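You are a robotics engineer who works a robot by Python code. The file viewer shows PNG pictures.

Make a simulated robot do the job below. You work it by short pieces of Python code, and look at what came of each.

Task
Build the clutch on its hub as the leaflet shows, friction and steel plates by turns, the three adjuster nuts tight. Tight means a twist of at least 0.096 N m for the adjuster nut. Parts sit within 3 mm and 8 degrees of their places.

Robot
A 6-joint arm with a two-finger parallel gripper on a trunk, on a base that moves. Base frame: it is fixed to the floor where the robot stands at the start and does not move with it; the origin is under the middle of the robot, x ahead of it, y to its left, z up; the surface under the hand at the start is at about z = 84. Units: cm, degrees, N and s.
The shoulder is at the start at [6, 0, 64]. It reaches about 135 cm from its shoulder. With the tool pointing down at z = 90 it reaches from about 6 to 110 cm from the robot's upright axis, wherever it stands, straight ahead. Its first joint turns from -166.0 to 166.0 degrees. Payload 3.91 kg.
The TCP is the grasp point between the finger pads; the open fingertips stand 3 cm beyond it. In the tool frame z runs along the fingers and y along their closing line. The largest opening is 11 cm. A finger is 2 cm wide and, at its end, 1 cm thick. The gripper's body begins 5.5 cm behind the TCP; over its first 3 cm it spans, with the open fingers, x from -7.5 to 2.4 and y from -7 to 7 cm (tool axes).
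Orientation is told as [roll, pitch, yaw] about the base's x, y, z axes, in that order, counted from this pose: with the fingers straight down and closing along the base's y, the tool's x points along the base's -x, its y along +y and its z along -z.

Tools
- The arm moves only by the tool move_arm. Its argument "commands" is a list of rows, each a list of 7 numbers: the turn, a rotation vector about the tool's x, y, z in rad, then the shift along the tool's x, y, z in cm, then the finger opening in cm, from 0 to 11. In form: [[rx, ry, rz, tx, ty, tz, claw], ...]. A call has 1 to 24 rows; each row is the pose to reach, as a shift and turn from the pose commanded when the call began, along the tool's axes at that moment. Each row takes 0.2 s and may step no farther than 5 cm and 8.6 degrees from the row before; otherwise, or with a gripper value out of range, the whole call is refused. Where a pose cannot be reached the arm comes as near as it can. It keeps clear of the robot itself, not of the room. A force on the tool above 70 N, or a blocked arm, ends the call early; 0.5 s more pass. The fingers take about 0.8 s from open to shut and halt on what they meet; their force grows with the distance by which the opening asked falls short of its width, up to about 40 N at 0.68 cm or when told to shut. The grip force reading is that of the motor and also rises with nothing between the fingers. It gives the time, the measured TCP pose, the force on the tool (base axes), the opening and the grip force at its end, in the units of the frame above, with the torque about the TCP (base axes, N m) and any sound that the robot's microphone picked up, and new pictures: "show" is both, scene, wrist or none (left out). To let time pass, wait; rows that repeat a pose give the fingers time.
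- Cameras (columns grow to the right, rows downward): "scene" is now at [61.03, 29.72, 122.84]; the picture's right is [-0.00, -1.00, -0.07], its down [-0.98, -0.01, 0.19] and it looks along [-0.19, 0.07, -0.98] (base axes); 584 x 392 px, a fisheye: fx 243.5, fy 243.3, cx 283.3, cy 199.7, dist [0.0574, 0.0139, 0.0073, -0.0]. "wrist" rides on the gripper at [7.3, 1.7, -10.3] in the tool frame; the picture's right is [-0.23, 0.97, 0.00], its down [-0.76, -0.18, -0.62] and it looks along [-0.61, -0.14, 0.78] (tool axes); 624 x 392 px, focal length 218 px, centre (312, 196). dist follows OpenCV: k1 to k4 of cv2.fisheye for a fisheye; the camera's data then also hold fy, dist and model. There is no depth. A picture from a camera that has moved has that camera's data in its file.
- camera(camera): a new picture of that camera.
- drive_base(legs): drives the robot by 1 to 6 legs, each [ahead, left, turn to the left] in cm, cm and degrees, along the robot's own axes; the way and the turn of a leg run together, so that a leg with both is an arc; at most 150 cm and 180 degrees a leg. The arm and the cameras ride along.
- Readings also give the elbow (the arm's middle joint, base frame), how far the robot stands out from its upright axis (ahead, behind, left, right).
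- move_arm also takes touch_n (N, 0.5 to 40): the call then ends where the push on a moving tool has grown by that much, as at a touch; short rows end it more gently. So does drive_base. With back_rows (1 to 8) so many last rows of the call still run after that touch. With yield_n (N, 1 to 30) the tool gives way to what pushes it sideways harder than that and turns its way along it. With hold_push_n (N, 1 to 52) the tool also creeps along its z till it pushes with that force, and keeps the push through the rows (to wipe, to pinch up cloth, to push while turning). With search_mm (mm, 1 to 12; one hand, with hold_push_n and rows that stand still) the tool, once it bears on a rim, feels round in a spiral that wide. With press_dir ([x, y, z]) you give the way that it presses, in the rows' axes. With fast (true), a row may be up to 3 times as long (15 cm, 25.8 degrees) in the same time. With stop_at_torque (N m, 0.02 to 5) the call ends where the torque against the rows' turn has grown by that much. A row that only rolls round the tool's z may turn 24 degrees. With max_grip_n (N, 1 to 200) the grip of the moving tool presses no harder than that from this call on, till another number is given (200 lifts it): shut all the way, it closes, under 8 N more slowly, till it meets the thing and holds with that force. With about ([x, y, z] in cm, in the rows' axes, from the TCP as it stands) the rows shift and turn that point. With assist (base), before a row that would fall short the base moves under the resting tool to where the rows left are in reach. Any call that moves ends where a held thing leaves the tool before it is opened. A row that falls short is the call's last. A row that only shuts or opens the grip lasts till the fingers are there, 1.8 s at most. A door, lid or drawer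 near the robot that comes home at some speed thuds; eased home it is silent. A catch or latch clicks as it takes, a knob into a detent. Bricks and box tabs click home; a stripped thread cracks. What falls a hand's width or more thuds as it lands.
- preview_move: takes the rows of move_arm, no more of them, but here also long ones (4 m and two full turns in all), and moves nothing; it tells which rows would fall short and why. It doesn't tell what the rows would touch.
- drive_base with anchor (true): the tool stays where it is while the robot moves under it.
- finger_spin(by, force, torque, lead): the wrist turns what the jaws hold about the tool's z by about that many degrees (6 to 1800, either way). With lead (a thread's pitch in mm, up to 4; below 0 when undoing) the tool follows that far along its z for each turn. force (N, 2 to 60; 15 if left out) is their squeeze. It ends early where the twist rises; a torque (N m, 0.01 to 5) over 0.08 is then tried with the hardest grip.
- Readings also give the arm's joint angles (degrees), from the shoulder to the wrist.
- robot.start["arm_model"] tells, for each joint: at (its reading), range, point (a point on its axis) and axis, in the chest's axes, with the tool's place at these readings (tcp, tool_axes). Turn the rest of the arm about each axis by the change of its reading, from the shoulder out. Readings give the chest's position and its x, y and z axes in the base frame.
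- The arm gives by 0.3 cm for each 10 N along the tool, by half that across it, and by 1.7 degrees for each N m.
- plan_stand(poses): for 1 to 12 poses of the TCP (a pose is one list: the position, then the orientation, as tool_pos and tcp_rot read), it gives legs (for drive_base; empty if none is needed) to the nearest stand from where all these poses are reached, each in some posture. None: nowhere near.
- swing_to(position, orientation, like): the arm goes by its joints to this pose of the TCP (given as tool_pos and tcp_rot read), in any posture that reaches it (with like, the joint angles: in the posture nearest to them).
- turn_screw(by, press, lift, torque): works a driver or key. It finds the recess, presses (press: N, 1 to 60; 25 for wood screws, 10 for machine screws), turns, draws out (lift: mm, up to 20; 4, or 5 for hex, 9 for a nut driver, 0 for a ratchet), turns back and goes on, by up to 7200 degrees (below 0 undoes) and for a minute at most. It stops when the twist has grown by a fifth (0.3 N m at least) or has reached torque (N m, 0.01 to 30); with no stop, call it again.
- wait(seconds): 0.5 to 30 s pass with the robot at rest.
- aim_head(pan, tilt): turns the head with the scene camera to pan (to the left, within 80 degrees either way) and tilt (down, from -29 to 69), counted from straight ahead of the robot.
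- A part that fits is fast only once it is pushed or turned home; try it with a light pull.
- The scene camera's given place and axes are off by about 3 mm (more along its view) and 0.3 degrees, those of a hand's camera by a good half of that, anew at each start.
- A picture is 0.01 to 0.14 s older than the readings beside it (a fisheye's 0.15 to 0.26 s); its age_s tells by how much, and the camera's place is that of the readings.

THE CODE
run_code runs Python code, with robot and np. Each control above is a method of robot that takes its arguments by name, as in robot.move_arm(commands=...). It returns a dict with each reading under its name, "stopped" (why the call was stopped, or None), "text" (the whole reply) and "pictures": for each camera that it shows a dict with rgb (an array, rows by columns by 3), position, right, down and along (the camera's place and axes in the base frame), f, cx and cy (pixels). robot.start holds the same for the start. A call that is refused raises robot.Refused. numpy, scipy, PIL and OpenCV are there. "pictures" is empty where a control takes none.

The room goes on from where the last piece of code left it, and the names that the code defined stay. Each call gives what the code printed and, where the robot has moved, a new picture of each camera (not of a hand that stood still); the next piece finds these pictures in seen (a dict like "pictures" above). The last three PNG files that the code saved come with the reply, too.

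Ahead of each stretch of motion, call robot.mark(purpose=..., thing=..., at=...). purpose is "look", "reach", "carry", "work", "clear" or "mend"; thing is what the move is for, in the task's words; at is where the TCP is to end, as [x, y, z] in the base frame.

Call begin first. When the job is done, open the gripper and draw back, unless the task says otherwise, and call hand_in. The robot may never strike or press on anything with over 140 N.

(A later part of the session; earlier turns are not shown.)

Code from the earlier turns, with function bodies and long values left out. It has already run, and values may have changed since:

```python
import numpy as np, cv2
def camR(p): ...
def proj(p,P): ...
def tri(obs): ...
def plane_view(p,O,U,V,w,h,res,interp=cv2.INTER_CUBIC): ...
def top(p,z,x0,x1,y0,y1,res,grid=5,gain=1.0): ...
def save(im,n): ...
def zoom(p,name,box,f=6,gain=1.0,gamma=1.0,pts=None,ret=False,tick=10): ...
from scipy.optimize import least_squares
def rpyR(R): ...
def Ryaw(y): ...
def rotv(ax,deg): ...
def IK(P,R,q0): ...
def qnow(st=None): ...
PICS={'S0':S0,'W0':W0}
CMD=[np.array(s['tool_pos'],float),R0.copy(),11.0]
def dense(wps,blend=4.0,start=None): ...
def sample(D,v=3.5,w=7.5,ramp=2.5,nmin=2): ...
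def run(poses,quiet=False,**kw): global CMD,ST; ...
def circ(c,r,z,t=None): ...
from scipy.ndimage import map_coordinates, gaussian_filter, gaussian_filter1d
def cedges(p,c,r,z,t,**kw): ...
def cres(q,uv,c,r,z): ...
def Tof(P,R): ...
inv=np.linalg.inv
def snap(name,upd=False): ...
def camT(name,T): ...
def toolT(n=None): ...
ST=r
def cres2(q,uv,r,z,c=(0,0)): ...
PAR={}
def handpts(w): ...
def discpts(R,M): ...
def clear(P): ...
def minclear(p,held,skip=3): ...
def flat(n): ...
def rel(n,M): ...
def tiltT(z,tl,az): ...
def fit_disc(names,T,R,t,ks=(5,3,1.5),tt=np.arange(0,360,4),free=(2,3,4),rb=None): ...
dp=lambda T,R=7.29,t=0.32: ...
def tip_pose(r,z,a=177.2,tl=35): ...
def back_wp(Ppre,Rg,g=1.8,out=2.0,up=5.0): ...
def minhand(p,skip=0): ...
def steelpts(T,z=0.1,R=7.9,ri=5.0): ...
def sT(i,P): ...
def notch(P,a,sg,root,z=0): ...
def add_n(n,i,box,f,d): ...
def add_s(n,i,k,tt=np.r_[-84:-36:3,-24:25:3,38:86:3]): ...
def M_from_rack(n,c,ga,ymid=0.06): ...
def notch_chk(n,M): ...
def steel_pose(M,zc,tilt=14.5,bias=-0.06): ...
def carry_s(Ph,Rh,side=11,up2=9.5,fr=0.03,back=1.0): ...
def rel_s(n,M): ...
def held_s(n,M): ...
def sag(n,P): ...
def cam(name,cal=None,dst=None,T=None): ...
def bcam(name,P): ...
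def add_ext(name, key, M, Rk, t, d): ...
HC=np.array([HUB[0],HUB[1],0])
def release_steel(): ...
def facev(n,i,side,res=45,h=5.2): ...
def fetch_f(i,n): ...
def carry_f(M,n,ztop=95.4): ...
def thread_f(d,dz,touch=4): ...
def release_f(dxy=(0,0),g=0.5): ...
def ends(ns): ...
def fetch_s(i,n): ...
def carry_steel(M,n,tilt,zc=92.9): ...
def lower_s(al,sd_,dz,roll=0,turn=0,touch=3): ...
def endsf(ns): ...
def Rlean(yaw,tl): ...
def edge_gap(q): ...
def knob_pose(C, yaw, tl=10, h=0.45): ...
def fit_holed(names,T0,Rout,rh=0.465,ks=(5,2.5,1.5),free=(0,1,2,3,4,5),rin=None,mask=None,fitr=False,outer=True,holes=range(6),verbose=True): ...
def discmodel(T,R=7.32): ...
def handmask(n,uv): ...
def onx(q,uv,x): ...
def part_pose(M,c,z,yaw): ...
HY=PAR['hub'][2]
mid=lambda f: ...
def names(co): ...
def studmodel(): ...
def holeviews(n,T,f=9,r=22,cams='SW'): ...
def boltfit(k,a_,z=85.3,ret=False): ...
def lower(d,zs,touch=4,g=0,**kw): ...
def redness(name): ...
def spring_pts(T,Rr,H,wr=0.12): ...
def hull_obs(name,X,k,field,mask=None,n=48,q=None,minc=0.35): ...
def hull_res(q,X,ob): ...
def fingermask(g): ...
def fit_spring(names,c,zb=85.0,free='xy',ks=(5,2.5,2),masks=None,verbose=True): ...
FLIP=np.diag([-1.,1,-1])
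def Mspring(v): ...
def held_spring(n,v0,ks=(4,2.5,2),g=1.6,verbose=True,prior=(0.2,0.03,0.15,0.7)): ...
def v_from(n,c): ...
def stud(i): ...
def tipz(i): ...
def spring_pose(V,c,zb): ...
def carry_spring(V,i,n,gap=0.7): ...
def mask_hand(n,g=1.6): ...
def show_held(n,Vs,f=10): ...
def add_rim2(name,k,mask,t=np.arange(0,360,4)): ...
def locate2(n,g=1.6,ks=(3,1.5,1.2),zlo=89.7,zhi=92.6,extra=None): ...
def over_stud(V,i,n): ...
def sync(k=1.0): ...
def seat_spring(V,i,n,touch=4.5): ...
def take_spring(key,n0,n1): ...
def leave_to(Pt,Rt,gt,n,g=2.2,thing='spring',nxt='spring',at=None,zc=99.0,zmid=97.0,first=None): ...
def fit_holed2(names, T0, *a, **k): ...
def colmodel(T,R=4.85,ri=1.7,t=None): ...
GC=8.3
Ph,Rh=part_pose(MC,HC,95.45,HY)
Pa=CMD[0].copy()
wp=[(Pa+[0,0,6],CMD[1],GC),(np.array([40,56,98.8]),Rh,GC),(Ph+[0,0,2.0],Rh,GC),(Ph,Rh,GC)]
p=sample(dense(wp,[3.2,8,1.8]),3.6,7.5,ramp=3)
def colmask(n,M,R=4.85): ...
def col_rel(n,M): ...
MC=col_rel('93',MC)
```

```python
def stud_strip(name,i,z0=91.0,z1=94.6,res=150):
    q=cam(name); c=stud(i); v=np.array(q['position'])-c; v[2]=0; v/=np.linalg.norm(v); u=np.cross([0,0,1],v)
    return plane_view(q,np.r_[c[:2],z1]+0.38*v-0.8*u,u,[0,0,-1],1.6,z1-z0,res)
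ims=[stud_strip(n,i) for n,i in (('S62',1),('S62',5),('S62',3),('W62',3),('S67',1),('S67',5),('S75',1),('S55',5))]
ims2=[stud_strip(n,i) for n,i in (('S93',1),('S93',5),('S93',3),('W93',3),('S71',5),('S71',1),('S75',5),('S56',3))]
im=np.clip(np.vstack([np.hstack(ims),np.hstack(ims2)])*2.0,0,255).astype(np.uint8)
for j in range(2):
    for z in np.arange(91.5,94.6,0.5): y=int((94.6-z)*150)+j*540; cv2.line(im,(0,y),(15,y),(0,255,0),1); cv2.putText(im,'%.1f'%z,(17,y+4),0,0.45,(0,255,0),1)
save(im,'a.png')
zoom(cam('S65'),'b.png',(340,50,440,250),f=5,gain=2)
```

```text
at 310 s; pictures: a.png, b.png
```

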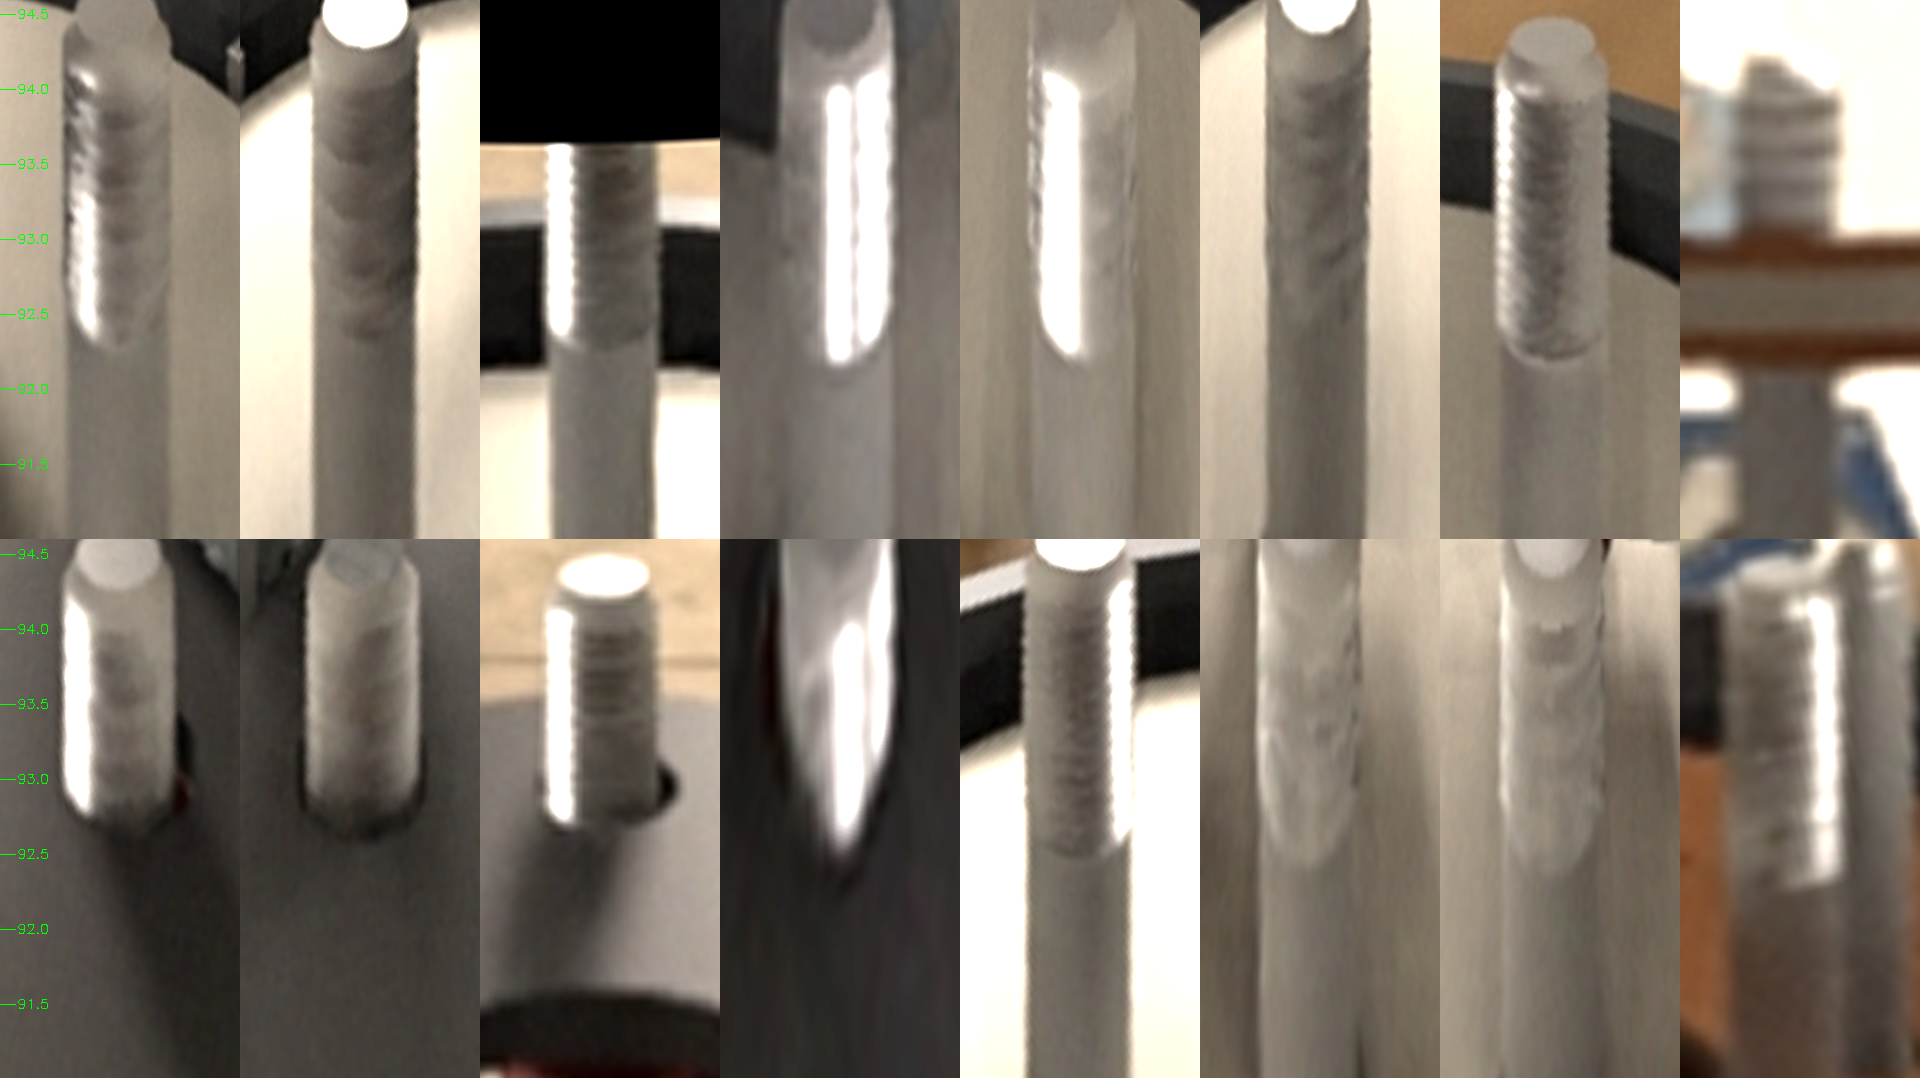

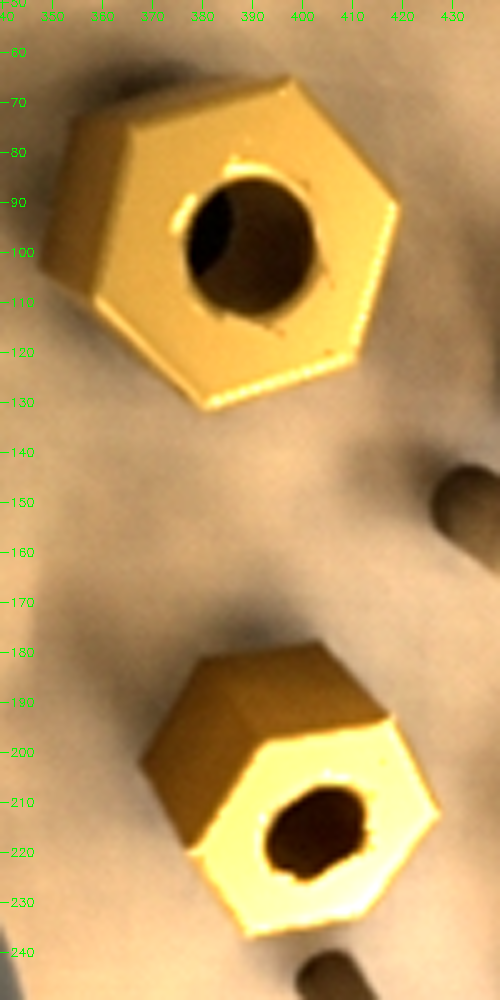

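```python
for n,i,cols in (('S75',1,(60,110)),('S93',3,(100,150)),('S71',5,(150,190)),('S62',3,(80,150))):
    s=stud_strip(n,i,92.7,94.0 if n!='S62' else 93.6).astype(float)[:,cols[0]:cols[1]].mean(2); s=s-gaussian_filter1d(s,15,axis=0)
    ps=np.arange(0.07,0.4,0.002); z=np.arange(len(s))/150; A=[np.mean(np.abs((s*np.hanning(len(s))[:,None]*np.exp(2j*np.pi*z/p_)[:,None]).sum(0))) for p_ in ps]; print(n,ps[np.argmax(A)].round(3))
def yellow(name):
    im=PICS[name]['rgb'].astype(float); return 1.6*(im[...,1]-im[...,2])/(im[...,1]+5)-2*np.maximum(redness(name)-0.4,0)
def nut_pts(T,AF,H,ch=0.05):
    t=np.arange(0,360,60)+30; Rc=AF/2/np.cos(np.radians(30))
    X=np.vstack([circ((0,0),Rc-ch,0,t),circ((0,0),Rc,ch,t),circ((0,0),Rc,H-ch,t),circ((0,0),Rc-ch,H,t)]); return X@T[:3,:3].T+T[:3,3]
NAF,NH=1.9,1.45
def fit_nut(names,x0,free='xya',ks=(5,2.5,2),masks=None,verbose=True,minc=0.15):
    x=dict(z=85.0,f=NAF,h=NH); x.update(x0)
    mk=lambda x: nut_pts(Tof(np.array([x['x'],x['y'],x['z']]),rotv([0,0,1],x['a'])),x['f'],x['h'])
    cs={n:cam(n) for n in names}; fl={n:yellow(n) for n in names}
    for k in ks:
        ob={n:hull_obs(n,mk(x),k,fl[n],(masks or {}).get(n),q=cs[n],minc=minc,n=60) for n in names}; ob={n:o for n,o in ob.items() if o is not None}
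        def f(v): X=mk({**x,**dict(zip(free,v))}); return np.concatenate([hull_res(cs[n],X,o) for n,o in ob.items()])
        r=least_squares(f,[x[a] for a in free],loss='cauchy',f_scale=0.2*k); x.update(zip(free,r.x))
    if verbose: print({a:round(float(x[a]),3) for a in x},'res %.2f'%np.median(abs(r.fun)),{n:len(o[0]) for n,o in ob.items()})
    return x
save(np.clip(np.hstack([yellow('S77'),yellow('W77')])*200,0,255).astype(np.uint8),'a.png')
ims=[top(cam(k),86.45,39,50,-19,-6,50,grid=1,gain=2) for k in ['S76','W77']]; save(np.hstack(ims),'b.png')
```

```text
S75 0.122
S93 0.2
S71 0.12
S62 0.126
at 310 s; pictures: a.png, b.png
```

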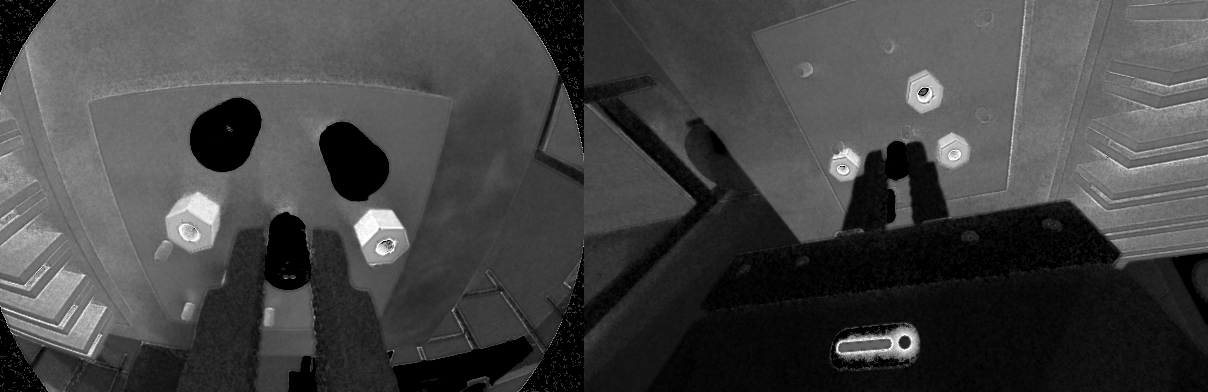

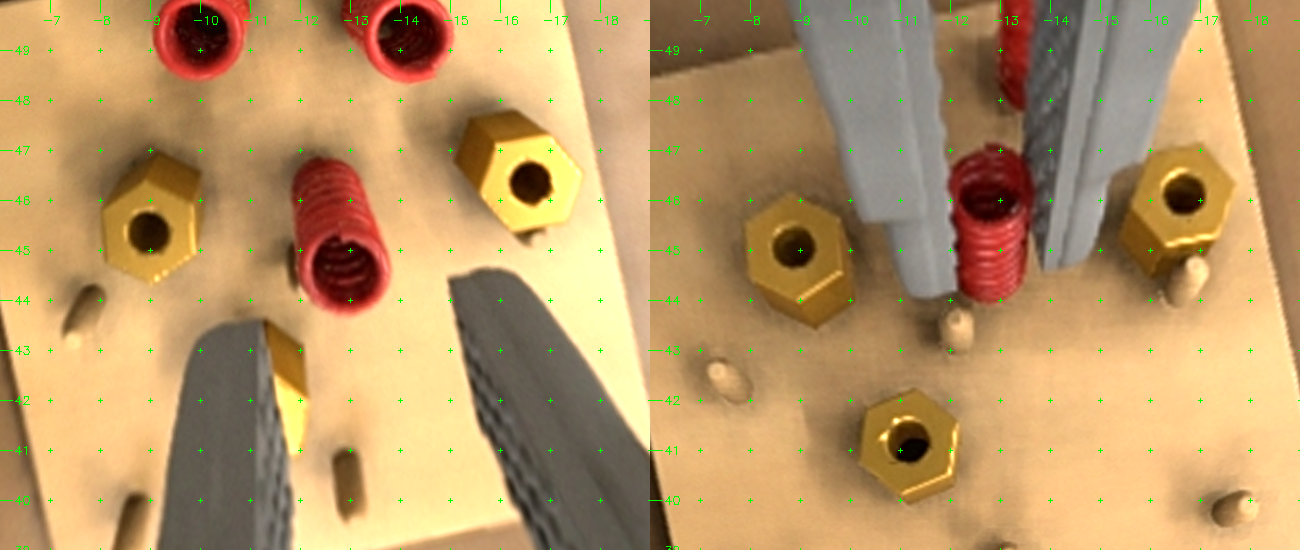

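```python
NUT={}
for k,x0,sets in (('N1',dict(x=45.2,y=-8.95,a=32),(['S77','W77'],['S76','W76'],['S85','W85'])),('N2',dict(x=41.2,y=-11.15,a=19),(['S73','W73'],['S69','W69'],['S65','W77'])),('N3',dict(x=46.25,y=-16.65,a=2),(['S77','W77'],['S76','W76'],['S73','W81']))):
    L=[]
    for names in sets:
        x=fit_nut(names,{**x0,'z':84.95,'h':1.3,'f':1.8},free='xyazfh',masks={n:fingermask(2.6 if n[1:]=='76' else 1.6) for n in names}); L.append([x[a] for a in 'xyazfh'])
    NUT[k]=dict(zip('xyazfh',np.median(L,0))); print(k,NUT[k])
PEG=[]
for uS,uW in (((158,259),(400.5,114.5)),((186,318),(400.5,16)),((269,324),(303.5,43.5))):
    X,e=tri([(cam('S77'),uS),(cam('W77'),uW)]); print(X.round(2),e)
print(tri([(cam('S73'),(339,181)),(cam('W77'),(253,149))]),tri([(cam('S65'),(446,158)),(cam('W77'),(323,133))]))
```

```text
{'z': 84.936, 'f': 1.868, 'h': 1.441, 'x': 45.128, 'y': -8.853, 'a': 34.357} res 0.28 {'S77': 59, 'W77': 60}
{'z': 84.842, 'f': 1.869, 'h': 1.406, 'x': 45.226, 'y': -8.883, 'a': 36.7} res 0.33 {'S76': 60, 'W76': 53}
{'z': 84.907, 'f': 1.865, 'h': 1.495, 'x': 45.073, 'y': -8.773, 'a': 36.506} res 0.28 {'S85': 57, 'W85': 60}
N1 {'x': np.float64(45.128214905636575), 'y': np.float64(-8.852908862312505), 'a': np.float64(36.5064639823792), 'z': np.float64(84.90720141145414), 'f': np.float64(1.8683949294897964), 'h': np.float64(1.4413047311024902)}
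{'z': 84.893, 'f': 1.854, 'h': 1.458, 'x': 41.192, 'y': -11.088, 'a': 25.485} res 0.26 {'S73': 60, 'W73': 60}
{'z': 84.895, 'f': 1.871, 'h': 1.465, 'x': 41.245, 'y': -11.049, 'a': 21.823} res 0.17 {'S69': 60, 'W69': 60}
{'z': 84.907, 'f': 1.87, 'h': 1.56, 'x': 41.209, 'y': -11.14, 'a': 20.634} res 0.26 {'S65': 60, 'W77': 60}
N2 {'x': np.float64(41.20928053945745), 'y': np.float64(-11.088221994362012), 'a': np.float64(21.823276559753417), 'z': np.float64(84.89505597160428), 'f': np.float64(1.8696867404654123), 'h': np.float64(1.465459407629428)}
{'z': 84.925, 'f': 1.763, 'h': 1.485, 'x': 46.189, 'y': -16.719, 'a': -8.374} res 0.52 {'S77': 47, 'W77': 58}
{'z': 84.899, 'f': 1.849, 'h': 1.463, 'x': 46.277, 'y': -16.68, 'a': 7.32} res 0.30 {'S76': 60, 'W76': 50}
{'z': 85.126, 'f': 1.874, 'h': 1.327, 'x': 46.173, 'y': -16.637, 'a': 11.849} res 0.32 {'S73': 57, 'W81': 59}
N3 {'x': np.float64(46.1893346186881), 'y': np.float64(-16.679500659834925), 'a': np.float64(7.320092661564235), 'z': np.float64(84.92467321948425), 'f': np.float64(1.84932839514892), 'h': np.float64(1.4633755357693226)}
[42.59 -7.15 85.84] [array([1.09, 0.01]), array([0.85, 0.18])]
[37.76 -8.32 85.85] [array([ 0.53, -0.01]), array([0.68, 0.02])]
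[ 38.8  -13.2   85.85] [array([-0.34, -0.04]), array([-0.37,  0.06])]
(array([ 44.77393853, -17.00145364,  85.95182894]), [array([-1.71, -0.54]), array([-0.9 ,  0.17])]) (array([ 43.78222546, -12.11647699,  85.86091259]), [array([-1.69,  0.9 ]), array([-0.59,  1.  ])])
at 310 s; pictures: none, as the robot has not moved
```

```python
NAF,NH,ZN=1.86,1.45,84.9
Pa,Ra=CMD[0].copy(),CMD[1].copy(); Pa[2]-=0.12
first=[(Pa,Ra,GC),(Pa,Ra,10.5),(Pa+[0,0,0.6],Ra,10.5)]
Pt=np.array([NUT['N1']['x'],NUT['N1']['y'],90.8]); Rt=Ryaw(126.5)
def plan_leave(first,Pt,Rt,gt,zc=99.4,zmid=96.5):
    Pa,Ra,g=first[-1]; d=Pt-Pa; d[2]=0; L=np.linalg.norm(d); d/=L
    ya=rpyR(Ra)[2]; yt=rpyR(Rt)[2]; qa=qnow(); az=lambda P:np.degrees(np.arctan2(P[1],P[0]-6.1))
    ya+=360*round((az(Pa)-qa[5]-ya)/360); yt+=360*round((az(Pt)-yt)/360); Y=lambda f:Ryaw(ya+f*(yt-ya))
    wp=[(np.r_[Pa[:2],zc],Y(0.03),g),(np.r_[Pa[:2]+d[:2]*11,zc-0.2],Y(0.28),min(g,5)),(np.r_[Pa[:2]+d[:2]*L/2,(zc+zmid)/2],Y(0.55),min(g,4)),(np.r_[Pt[:2]-d[:2]*9,zmid],Y(0.82),gt),(Pt+[0,0,2.0],Y(0.98),gt),(Pt,Y(1),gt)]
    return first+sample(dense(wp,[2.0,4,4,5,1.8],first[-1]),4.0,8.2,ramp=2.5)
p=plan_leave(first,Pt,Rt,3.0); print(len(p))
q=qnow()
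for i,(P,R,g) in enumerate(p):
    q,e=IK(P,R,q); c=clear(handpts(g)@R.T+P); k=min(c,key=c.get); print(i,P.round(1),rpyR(R).round(0),round(g,1),'j6 %.0f'%q[5],k,round(c[k],1))
```

```text
21
0 [40.3 33.6 94.4] [-0. -0. 12.] 8.3 j6 32 studs 0.1
1 [40.3 33.6 94.4] [-0. -0. 12.] 10.5 j6 32 studs 1.2
2 [40.3 33.6 95. ] [-0. -0. 12.] 10.5 j6 32 studs 1.2
3 [40.3 33.6 95.7] [-0. -0. 13.] 10.5 j6 32 studs 1.2
4 [40.3 33.6 98. ] [-0. -0. 15.] 10.5 j6 30 studs 1.3
5 [40.6 31.2 99.4] [ 0.  0. 22.] 9.3 j6 20 studs 2.1
6 [40.9 28.2 99.3] [ 0.  0. 30.] 7.8 j6 9 studs 2.1
7 [41.2 25.3 99.2] [ 0.  0. 38.] 6.3 j6 -2 studs 2.0
8 [41.6 22.5 99.1] [ 0.  0. 45.] 5.3 j6 -13 studs 4.3
9 [41.9 19.8 98.8] [ 0.  0. 53.] 4.7 j6 -24 basket 6.0
10 [42.2 17.2 98.5] [ 0.  0. 61.] 4.5 j6 -35 slots 6.4
11 [42.5 14.6 98.2] [ 0.  0. 69.] 4.2 j6 -47 slots 6.0
12 [42.8 11.8 97.9] [ 0.  0. 76.] 4.0 j6 -58 slots 5.7
13 [43.1  8.9 97.5] [ 0.  0. 84.] 3.7 j6 -71 slots 5.3
14 [43.5  5.8 97.2] [ 0.  0. 92.] 3.5 j6 -83 slots 5.0
15 [43.8  2.6 96.7] [ 0.  0. 99.] 3.2 j6 -95 slots 4.5
16 [44.2 -0.7 95.9] [  0.   0. 107.] 3.1 j6 -108 slots 3.7
17 [44.6 -4.2 94.7] [  0.   0. 115.] 3.0 j6 -121 slots 3.9
18 [45.  -7.6 93.3] [  0.   0. 122.] 3.0 j6 -133 slots 6.3
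19 [45.1 -8.9 91.6] [  0.   0. 126.] 3.0 j6 -138 table 4.6
20 [45.1 -8.9 90.8] [  0.   0. 126.] 3.0 j6 -139 table 3.8
at 310 s; pictures: none, as the robot has not moved
```

```python
robot.mark(purpose='clear',thing='spring collar',at=[40.3,33.6,99.0])
run(p[:5],quiet=True); print(ST['stopped'],ST['wrist_force'],ST['grip_width']); snap('94'); assert not ST['stopped']
robot.mark(purpose='reach',thing='adjuster nut',at=[45.1,-8.9,88.4])
run(p[5:]+[p[-1]]); snap('95')
locate2('94',g=10.5,zlo=99,extra=colmask('93',MC,5.2)); TCH=fit_holed2(['S94','W94'],Tof(np.r_[HC[:2],92.6],rotv([0,0,1],HY)),4.81,rh=0.45,rin=1.69,ks=(4,2,1.5),holes=[],free=(0,1,2,3,4),mask=fingermask(10.5))
save(np.hstack([PICS['S94']['rgb'],PICS['W94']['rgb']]),'a.png')
```

```text
None [0.9, 1.1, -0.2] 10.47
t 316.8 pos [44.97, -8.59, 90.68] rot [0.1, -0.1, 126.5] F [0.1, 0.0, -0.4] T [0.0, -0.02, -0.01] w 3.05 gf 0.1 q [12.5, -18.2, 0.0, 124.1, 0.2, 74.2, -139.1]  
  >> joints allow a turn about the tool's z of: [310.0, -30.0]
locate 94 [ 0.    0.01 -0.   -0.03 -0.02  0.  ] [('S', 'rim', 68, np.float64(0.1)), ('S', 'rim', 89, np.float64(0.09)), ('W', 'rim', 71, np.float64(0.18)), ('W', 'rim', 66, np.float64(0.14))]
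centre [40.123 33.805 92.755] yaw 12.40 tilt [0.34 0.19] rad [4.81 0.45 1.69] res 0.19 194
at 317 s; pictures: scene, wrist, a.png
```

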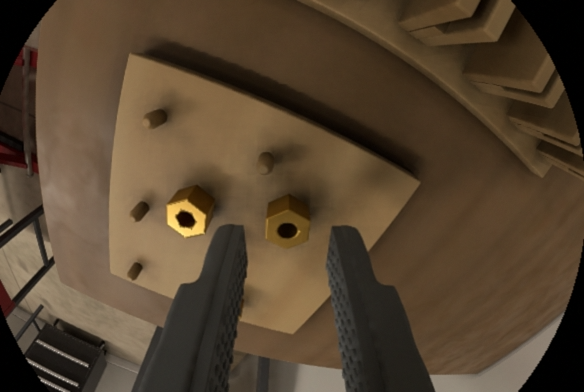

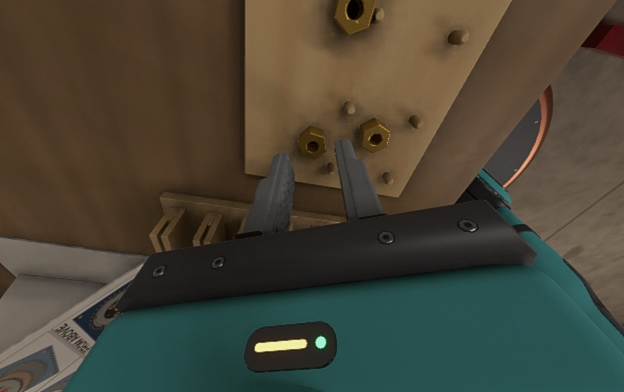

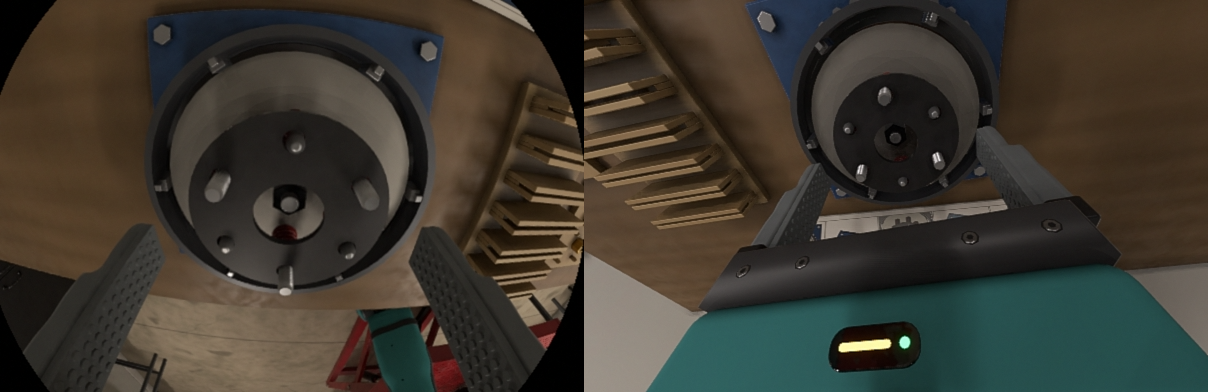

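```python
def nutmodel(x,top_only=False):
    T=Tof(np.array([x['x'],x['y'],x['z']]),rotv([0,0,1],x['a'])); X=np.vstack([nut_pts(T,x['f'],x['h'])[[*range(6,18)]],circ((x['x'],x['y']),0.41,x['z']+x['h'],np.arange(0,360,30))]); return X
def show_nut(n,x,f=12,r=32,name='a.png'):
    ims=[]
    for c in 'SW':
        q=cam(c+n); u=proj(q,np.array([x['x'],x['y'],x['z']+0.7])).round().astype(int)
        ims.append(zoom(q,'',(u[0]-r,u[1]-r,u[0]+r,u[1]+r),f=f,gain=2,ret=True,pts=[(nutmodel(x),(255,0,0))]))
    save(np.hstack(ims),name)
fm=fingermask(3.05); mk={'S95':fm,'W95':fm}
x=fit_nut(['S95','W95'],dict(x=NUT['N1']['x'],y=NUT['N1']['y'],a=36.5,z=ZN),free='xyazh',masks=mk); show_nut('95',x)
for c in 'SW': fit_nut([c+'95'],x,free='xya',masks=mk)
```

```text
{'z': 84.809, 'f': 1.86, 'h': 1.38, 'x': 45.146, 'y': -8.697, 'a': 32.284} res 0.40 {'S95': 60, 'W95': 60}
{'z': 84.809, 'f': 1.86, 'h': 1.38, 'x': 45.19, 'y': -8.659, 'a': 51.502} res 0.47 {'S95': 60}
{'z': 84.809, 'f': 1.86, 'h': 1.38, 'x': 45.137, 'y': -8.707, 'a': 43.63} res 0.35 {'W95': 60}
at 317 s; pictures: a.png
```

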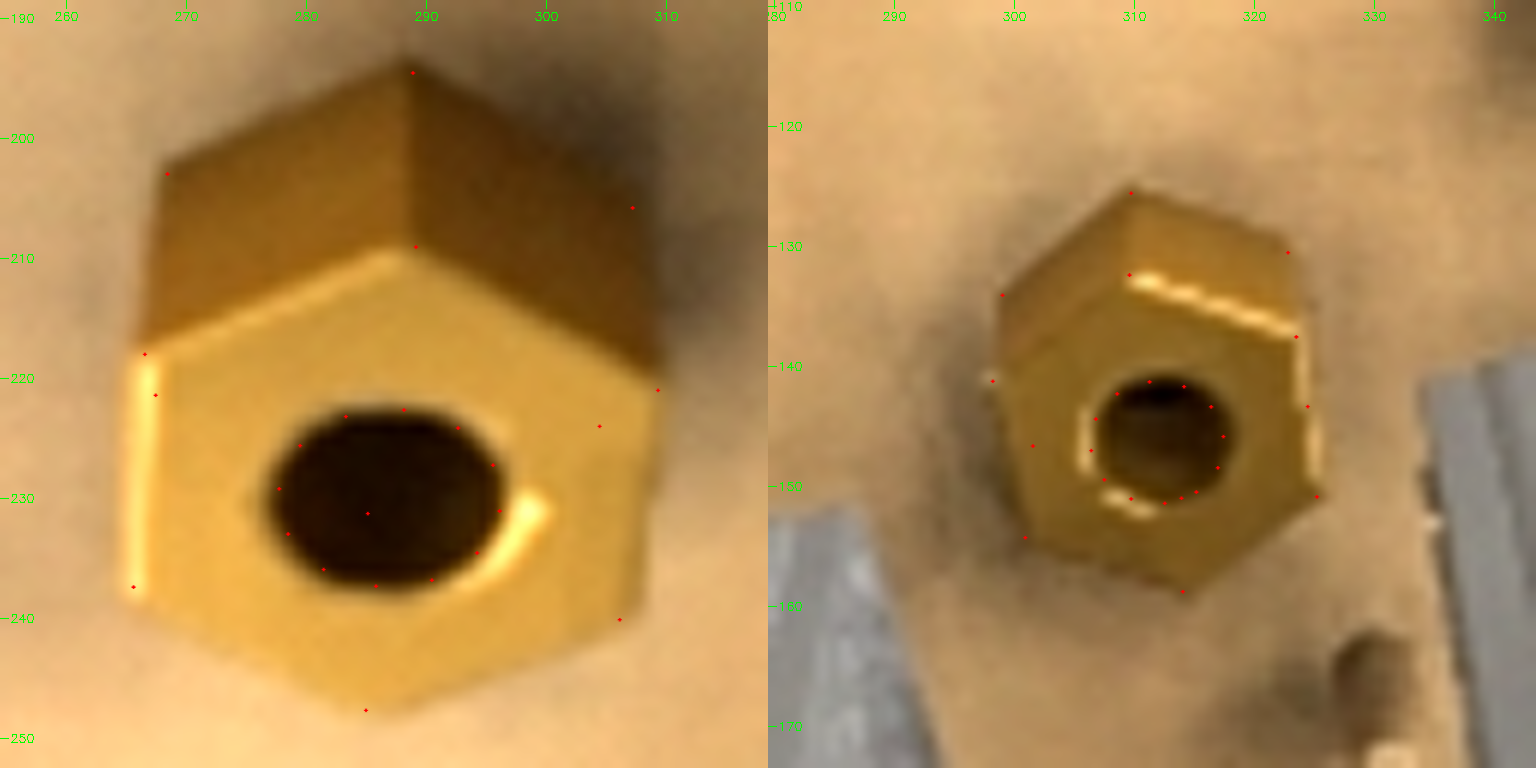

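```python
def poly_res(q,X,uv):
    P=proj(q,X); h=P[cv2.convexHull(P.astype(np.float32),returnPoints=False)[:,0]]; seg=np.roll(h,-1,0)-h; ln=np.linalg.norm(seg,axis=1); k=ln>1e-3; h,seg,ln=h[k],seg[k],ln[k]
    N=np.stack([seg[:,1],-seg[:,0]],1)/ln[:,None]; N*=np.sign(((h-h.mean(0))*N).sum(1))[:,None]
    return (uv@N.T-(h*N).sum(1)).max(1)
NAF,NH,NR=1.9,1.42,0.44
def nutT(x): return Tof(np.array([x['x'],x['y'],x['z']]),rotv([1,0,0],x.get('u',0))@rotv([0,1,0],x.get('v',0))@rotv([0,0,1],x['a']))
def fit_nut(names,x0,free='xya',ks=(5,2.5,2),masks=None,verbose=True,minc=0.15,hole=True,cams=None):
    x=dict(z=ZN,f=NAF,h=NH,r=NR,u=0.,v=0.); x.update(x0)
    mk=lambda x: nut_pts(nutT(x),x['f'],x['h'],0.03)
    cs=cams or {n:cam(n) for n in names}; fl={n:yellow(n) for n in names}
    def loc(q,T):
        q=dict(q); M=inv(T)@Tof(q['position'],camR(q).T); q['position']=M[:3,3]; q['right'],q['down'],q['along']=M[:3,:3].T; return q
    for k in ks:
        ob={n:hull_obs(n,mk(x),k,fl[n],(masks or {}).get(n),q=cs[n],minc=minc,n=60) for n in names}; ob={n:o for n,o in ob.items() if o is not None}
        ho={}
        if hole:
            for n in names:
                q=loc(cs[n],nutT(x)); t=np.arange(0,360,12); ok=np.ones(len(t),bool)
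                if masks and masks.get(n): ok=masks[n](n,proj(q,circ((0,0),x['r'],x['h'],t)))
                if ok.sum()>5:
                    uv=cedges(q,(0,0),x['r'],x['h'],t[ok],k=min(k,3))
                    if len(uv)>5: ho[n]=uv
        def f(v):
            y={**x,**dict(zip(free,v))}; X=mk(y)
            return np.concatenate([poly_res(cs[n],X,o[0]) for n,o in ob.items()]+[cres(loc(cs[n],nutT(y)),uv,(0,0),y['r'],y['h']) for n,uv in ho.items()])
        r=least_squares(f,[x[a] for a in free],loss='cauchy',f_scale=0.25*k,diff_step=None,x_scale=[10 if a in 'auv' else 0.1 for a in free]); x.update(zip(free,r.x))
    if verbose: print({a:round(float(x[a]),3) for a in x if a in free},'res %.2f'%np.median(abs(r.fun)),{n:len(o[0]) for n,o in ob.items()},{n:len(o) for n,o in ho.items()})
    return x
x=fit_nut(['S95','W95'],dict(x=45.146,y=-8.697,a=33,z=84.8),free='xyazhfr',masks=mk); show_nut('95',x)
for c in 'SW': fit_nut([c+'95'],x,free='xya',masks=mk)
for k,names in (('N1',['S77','W77']),('N2',['S69','W69']),('N2',['S95','W95']),('N3',['S76','W76']),('N3',['S73','W73'])):
    y=fit_nut(names,{a:NUT[k][a] for a in 'xyaz'},free='xyazhfr',masks={n:fingermask({'95':3.05,'76':2.6}.get(n[1:],1.6)) for n in names})
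```

```text
{'z': 84.779, 'f': 1.92, 'h': 1.416, 'r': 0.431, 'x': 45.146, 'y': -8.701, 'a': 32.572} res 0.22 {'S95': 60, 'W95': 60} {'S95': 30, 'W95': 30}
{'x': 45.15, 'y': -8.698, 'a': 33.25} res 0.16 {'S95': 60} {'S95': 30}
{'x': 45.133, 'y': -8.713, 'a': 32.071} res 0.27 {'W95': 60} {'W95': 30}
{'z': 84.952, 'f': 1.892, 'h': 1.395, 'r': 0.428, 'x': 45.123, 'y': -8.855, 'a': 33.84} res 0.26 {'S77': 59, 'W77': 60} {'S77': 30, 'W77': 30}
{'z': 84.922, 'f': 1.877, 'h': 1.413, 'r': 0.425, 'x': 41.242, 'y': -11.053, 'a': 21.83} res 0.19 {'S69': 60, 'W69': 60} {'S69': 30, 'W69': 30}
{'z': 84.758, 'f': 1.915, 'h': 1.445, 'r': 0.446, 'x': 41.159, 'y': -11.053, 'a': 22.457} res 0.32 {'S95': 60, 'W95': 60} {'S95': 30, 'W95': 30}
{'z': 84.951, 'f': 1.896, 'h': 1.36, 'r': 0.427, 'x': 46.274, 'y': -16.686, 'a': 10.74} res 0.20 {'S76': 60, 'W76': 49} {'S76': 30, 'W76': 30}
{'z': 84.939, 'f': 1.976, 'h': 1.369, 'r': 0.443, 'x': 46.138, 'y': -16.681, 'a': 10.58} res 0.24 {'S73': 59, 'W73': 28} {'S73': 30, 'W73': 13}
at 317 s; pictures: a.png
```

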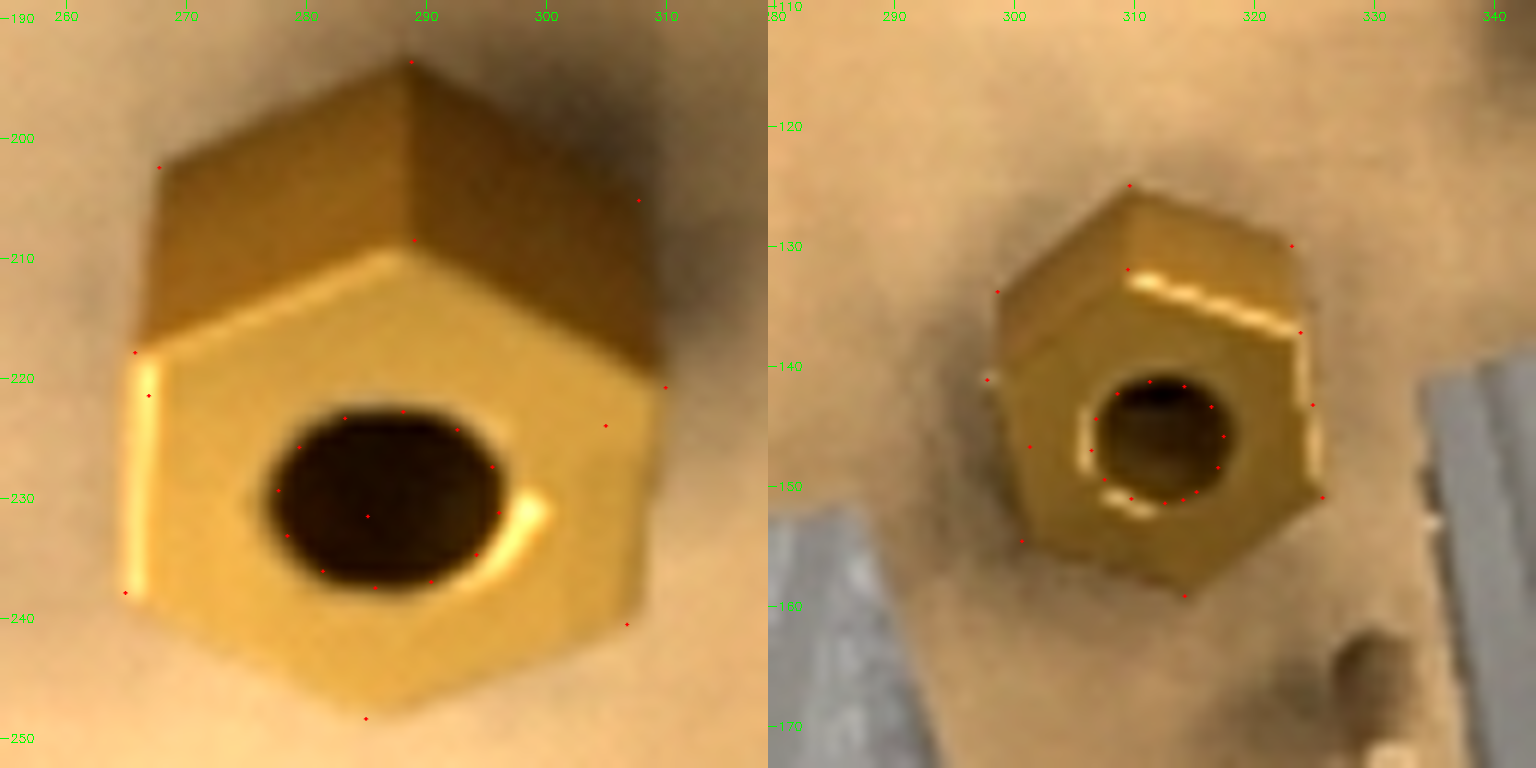

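```python
NAF,NH,NR=1.9,1.40,0.43
NUT['N2'].update(a=22); NUT['N3'].update(a=10.7,x=46.22)
def nut_in_tool(n,x0,g,free='xyaz',verbose=True):
    # the nut in the upright copy of the tool frame (z up, origin at the TCP)
    T=toolT(n)@Tof(np.zeros(3),FLIP); cs={c+n:camT(c+n,T) for c in 'SW'}; fm=fingermask(g)
    return fit_nut(['S'+n,'W'+n],x0,free=free,masks={c+n:fm for c in 'SW'},cams=cs,verbose=verbose,ks=(4,2.5,2))
def to_tool(n,x):
    T=inv(toolT(n)@Tof(np.zeros(3),FLIP))@nutT(x); return dict(x=T[0,3],y=T[1,3],z=T[2,3],a=(np.degrees(np.arctan2(T[1,0],T[0,0]))-30+30)%60+0)
def take_nut(x,yaw,n1,n2,g=2.7):
    sync(0.7); Pg=np.array([x['x'],x['y'],x['z']+0.45+3]); Pa=CMD[0]; Rg=Ryaw(yaw)
    run([(np.r_[Pg[:2]*0.7+Pa[:2]*0.3,Pa[2]-0.5],Rg,g),(Pg+[0,0,1.0],Rg,g),(Pg+[0,0,0.3],Rg,g),(Pg,Rg,g)],quiet=True); snap(n1)
    y=nut_in_tool(n1,to_tool(n1,x),g)
    Pn=CMD[0]+CMD[1]@FLIP@np.array([y['x'],y['y'],0])*0.9
    run([(Pn,Rg,g)]*(np.hypot(y['x'],y['y'])>0.06)+[(Pn,Rg,0),(Pn,Rg,0)]); snap(n2)
    return nut_in_tool(n2,dict(x=0,y=0,z=y['z'],a=30),1.85)
YN=take_nut(x,123,'96','97')
```

```text
sync [-0.14  0.34 -0.15] [0.15 0.12 0.01]
{'z': -3.216, 'x': -0.073, 'y': 0.027, 'a': 31.154} res 0.37 {'S96': 60, 'W96': 52} {'S96': 30, 'W96': 30}
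Traceback (most recent call last):
  File "code151", line 16, in <module>
    YN=take_nut(x,123,'96','97')
  File "code151", line 14, in take_nut
    run([(Pn,Rg,g)]*(np.hypot(y['x'],y['y'])>0.06)+[(Pn,Rg,0),(Pn,Rg,0)]); snap(n2)
        ~~~~~~~~~~~^^~~~~~~~~~~~~~~~~~~~~~~~~~~~~~
TypeError: can't multiply sequence by non-int of type 'numpy.bool'
at 318 s; pictures: scene, wrist
```

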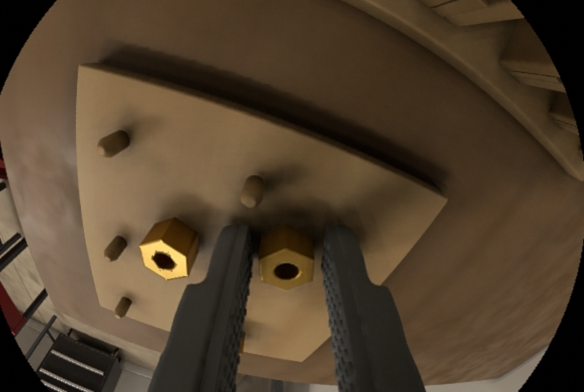

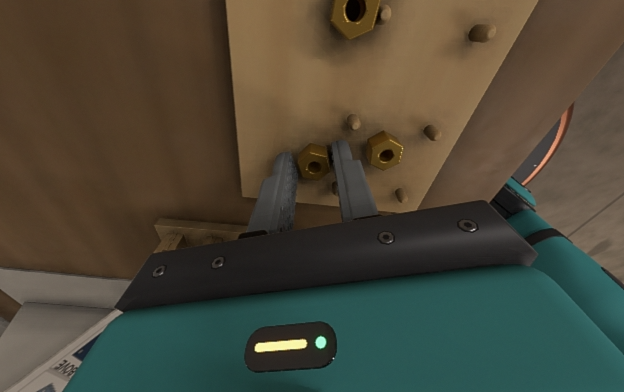

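```python
def close_nut(y,n2,g=2.7):
    Rg=CMD[1]; Pn=CMD[0]+Rg@FLIP@np.array([y['x'],y['y'],y['z']+3.45])*0.9
    run([(Pn,Rg,g-0.35)]+[(Pn,Rg,0),(Pn,Rg,0)]); snap(n2)
    return nut_in_tool(n2,dict(x=0,y=0,z=-3.43,a=30),1.85)
def take_nut(x,yaw,n1,n2,g=2.7):
    sync(0.7); Pg=np.array([x['x'],x['y'],x['z']+0.5+3]); Pa=CMD[0]; Rg=Ryaw(yaw)
    run([(np.r_[Pg[:2]*0.7+Pa[:2]*0.3,Pa[2]-0.5],Rg,g),(Pg+[0,0,1.0],Rg,g),(Pg+[0,0,0.3],Rg,g),(Pg,Rg,g)],quiet=True); snap(n1)
    return close_nut(nut_in_tool(n1,to_tool(n1,x),g),n2,g)
y=nut_in_tool('96',to_tool('96',x),2.7); YN=close_nut(y,'97')
```

```text
{'z': -3.216, 'x': -0.073, 'y': 0.027, 'a': 31.154} res 0.37 {'S96': 60, 'W96': 52} {'S96': 30, 'W96': 30}
t 318.9 pos [45.18, -8.92, 88.27] rot [-0.5, 0.2, 123.1] F [0.9, 0.3, 1.1] T [0.03, -0.01, -0.02] w 1.78 gf 40.4 q [12.7, -17.7, 0.0, 126.1, 0.2, 71.0, -135.9]  
  >> mean force: [0.11, -0.18, 0.07]
  >> joints allow a turn about the tool's z of: [300.0, -30.0]
{'z': -3.214, 'x': -0.075, 'y': 0.0, 'a': 29.973} res 0.19 {'S97': 29, 'W97': 25} {'S97': 30, 'W97': 27}
at 319 s; pictures: scene, wrist
```

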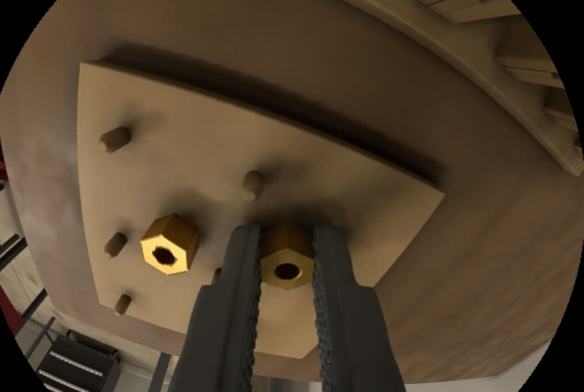

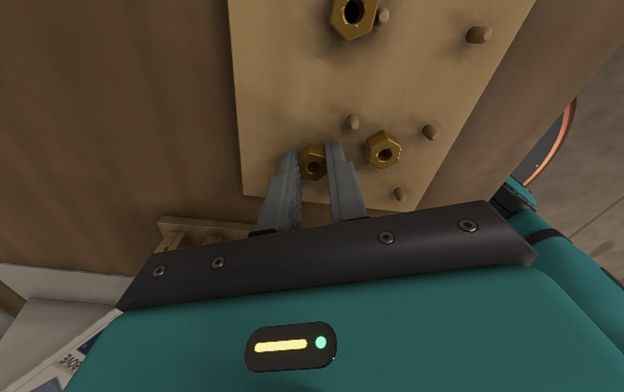

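```python
def nut_off(y): return FLIP@np.array([y['x'],y['y'],y['z']])      # bottom centre, tool axes
def carry_nut(y,i,yaw1,n,gap=0.55):
    sync(0.7); Pa=CMD[0].copy(); ya=rpyR(CMD[1])[2]; ya+=360*round((np.degrees(np.arctan2(Pa[1],Pa[0]-6.1))-qnow()[5]-ya)/360); Y=lambda f:Ryaw(ya+f*(yaw1-ya))
    Rh=Y(1); Ph=np.r_[stud(i)[:2],94.2+gap]-Rh@nut_off(y); top_=Ph+[0,0,1.2]; d=top_-Pa; d[2]=0; L=np.linalg.norm(d); d/=L
    wp=[(Pa+[0,0,6.5],Y(0.04),0),(np.r_[top_[:2]-d[:2]*12,top_[2]+0.3],Y(0.76),0),(top_,Y(0.99),0),(Ph,Rh,0)]
    p=sample(dense(wp,[3,6,1.1]),4.0,8.0,ramp=2.5); hp=nut_pts(nutT(y),NAF,NH)@FLIP.T
    q=qnow(); J=[]
    for P,R,g in p: q,e=IK(P,R,q); J.append(q[5])
    mh=minhand([(a,b,1.8) for a,b,_ in p],3); print(len(p),minclear(p[:-2],hp,skip=3),mh,'j6',round(min(J)),round(J[-1])); assert min(J)>-168
    robot.mark(purpose='carry',thing='adjuster nut',at=(Ph-[0,0,0.7]).round(1).tolist())
    run(p+[p[-1]]); snap(n)
carry_nut(YN,1,206,'98')
```

```text
sync [ 0.03  0.03 -0.1 ] [ 0.03 -0.53  0.13]
16 (np.float64(1.8003052770555827), 'studs', 13) (np.float64(0.7140521626281497), 'studs', 15) j6 -159 -159
t 323.4 pos [41.18, 36.89, 97.95] rot [0.2, -0.2, -154.1] F [0.4, -0.1, -0.4] T [0.02, 0.0, -0.03] w 1.78 gf 39.9 q [-46.6, -8.1, 0.0, 107.9, -0.1, 80.3, -159.3]  
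  >> joints allow a turn about the tool's z of: [330.0, -10.0]
at 323 s; pictures: scene, wrist
```

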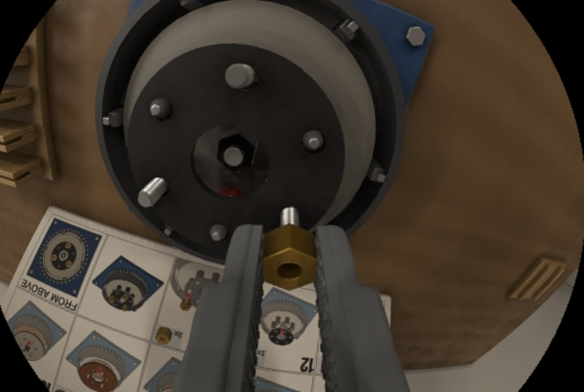

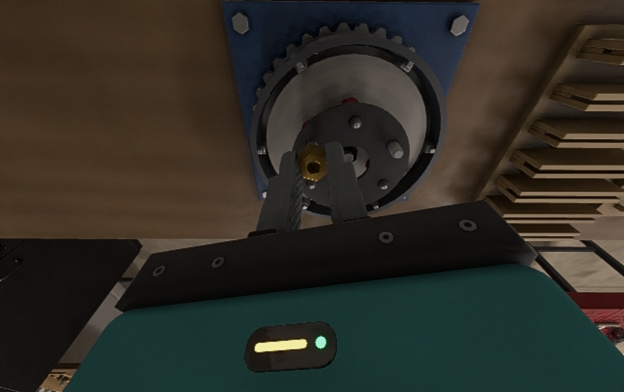

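```python
def col_on_hub(n): return colmask(n,inv(toolT(n))@Tof(np.r_[HC[:2],92.75],np.eye(3)),4.9)
def nutmask(name,uv):
    m=cv2.dilate(cv2.erode((yellow(name)>0.93).astype(np.uint8),np.ones((3,3),np.uint8)),np.ones((9,9),np.uint8)); u=np.clip(uv.round().astype(int),0,[m.shape[1]-1,391]); return m[u[:,1],u[:,0]]==0
def locate3(n,g=1.8):
    cm=col_on_hub(n); locate2(n,g=g,zlo=99,extra=lambda name,uv:cm(name,uv)&nutmask(name,uv))
def studmodel2():
    L=[]
    for i in (1,3,5):
        c=stud(i); L+=[circ(c,0.28,94.2,np.arange(0,360,30)),circ(c,0.39,92.78,np.arange(0,360,30))]
    for i in (0,2,4): c=stud(i); L+=[np.r_[c[:2],93.3][None],circ(c,0.39,92.78,np.arange(0,360,30))]
    return np.vstack(L)
locate3('98'); YN=nut_in_tool('98',YN,1.8)
X=(toolT('98')@np.r_[nut_off(YN),1])[:3]; print('nut-stud',(X-np.r_[stud(1)[:2],94.2]).round(3))
zoom(cam('S98'),'a.png',(125,50,345,300),f=5,gain=2.5,pts=[(studmodel2(),(255,0,0))])
zoom(cam('W98'),'b.png',(285,100,415,205),f=8,gain=2.5,pts=[(studmodel2(),(255,0,0))])
```

```text
locate 98 [ 0.06 -0.02  0.01 -0.01  0.08 -0.  ] [('S', 'rim', 34, np.float64(0.42)), ('S', 'rim', 32, np.float64(0.38)), ('W', 'rim', 66, np.float64(0.11)), ('W', 'rim', 64, np.float64(0.14))]
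{'z': -3.211, 'x': -0.048, 'y': -0.081, 'a': 29.904} res 0.45 {'S98': 29, 'W98': 25} {'S98': 30, 'W98': 30}
nut-stud [ 0.028 -0.003  0.568]
at 323 s; pictures: a.png, b.png
```

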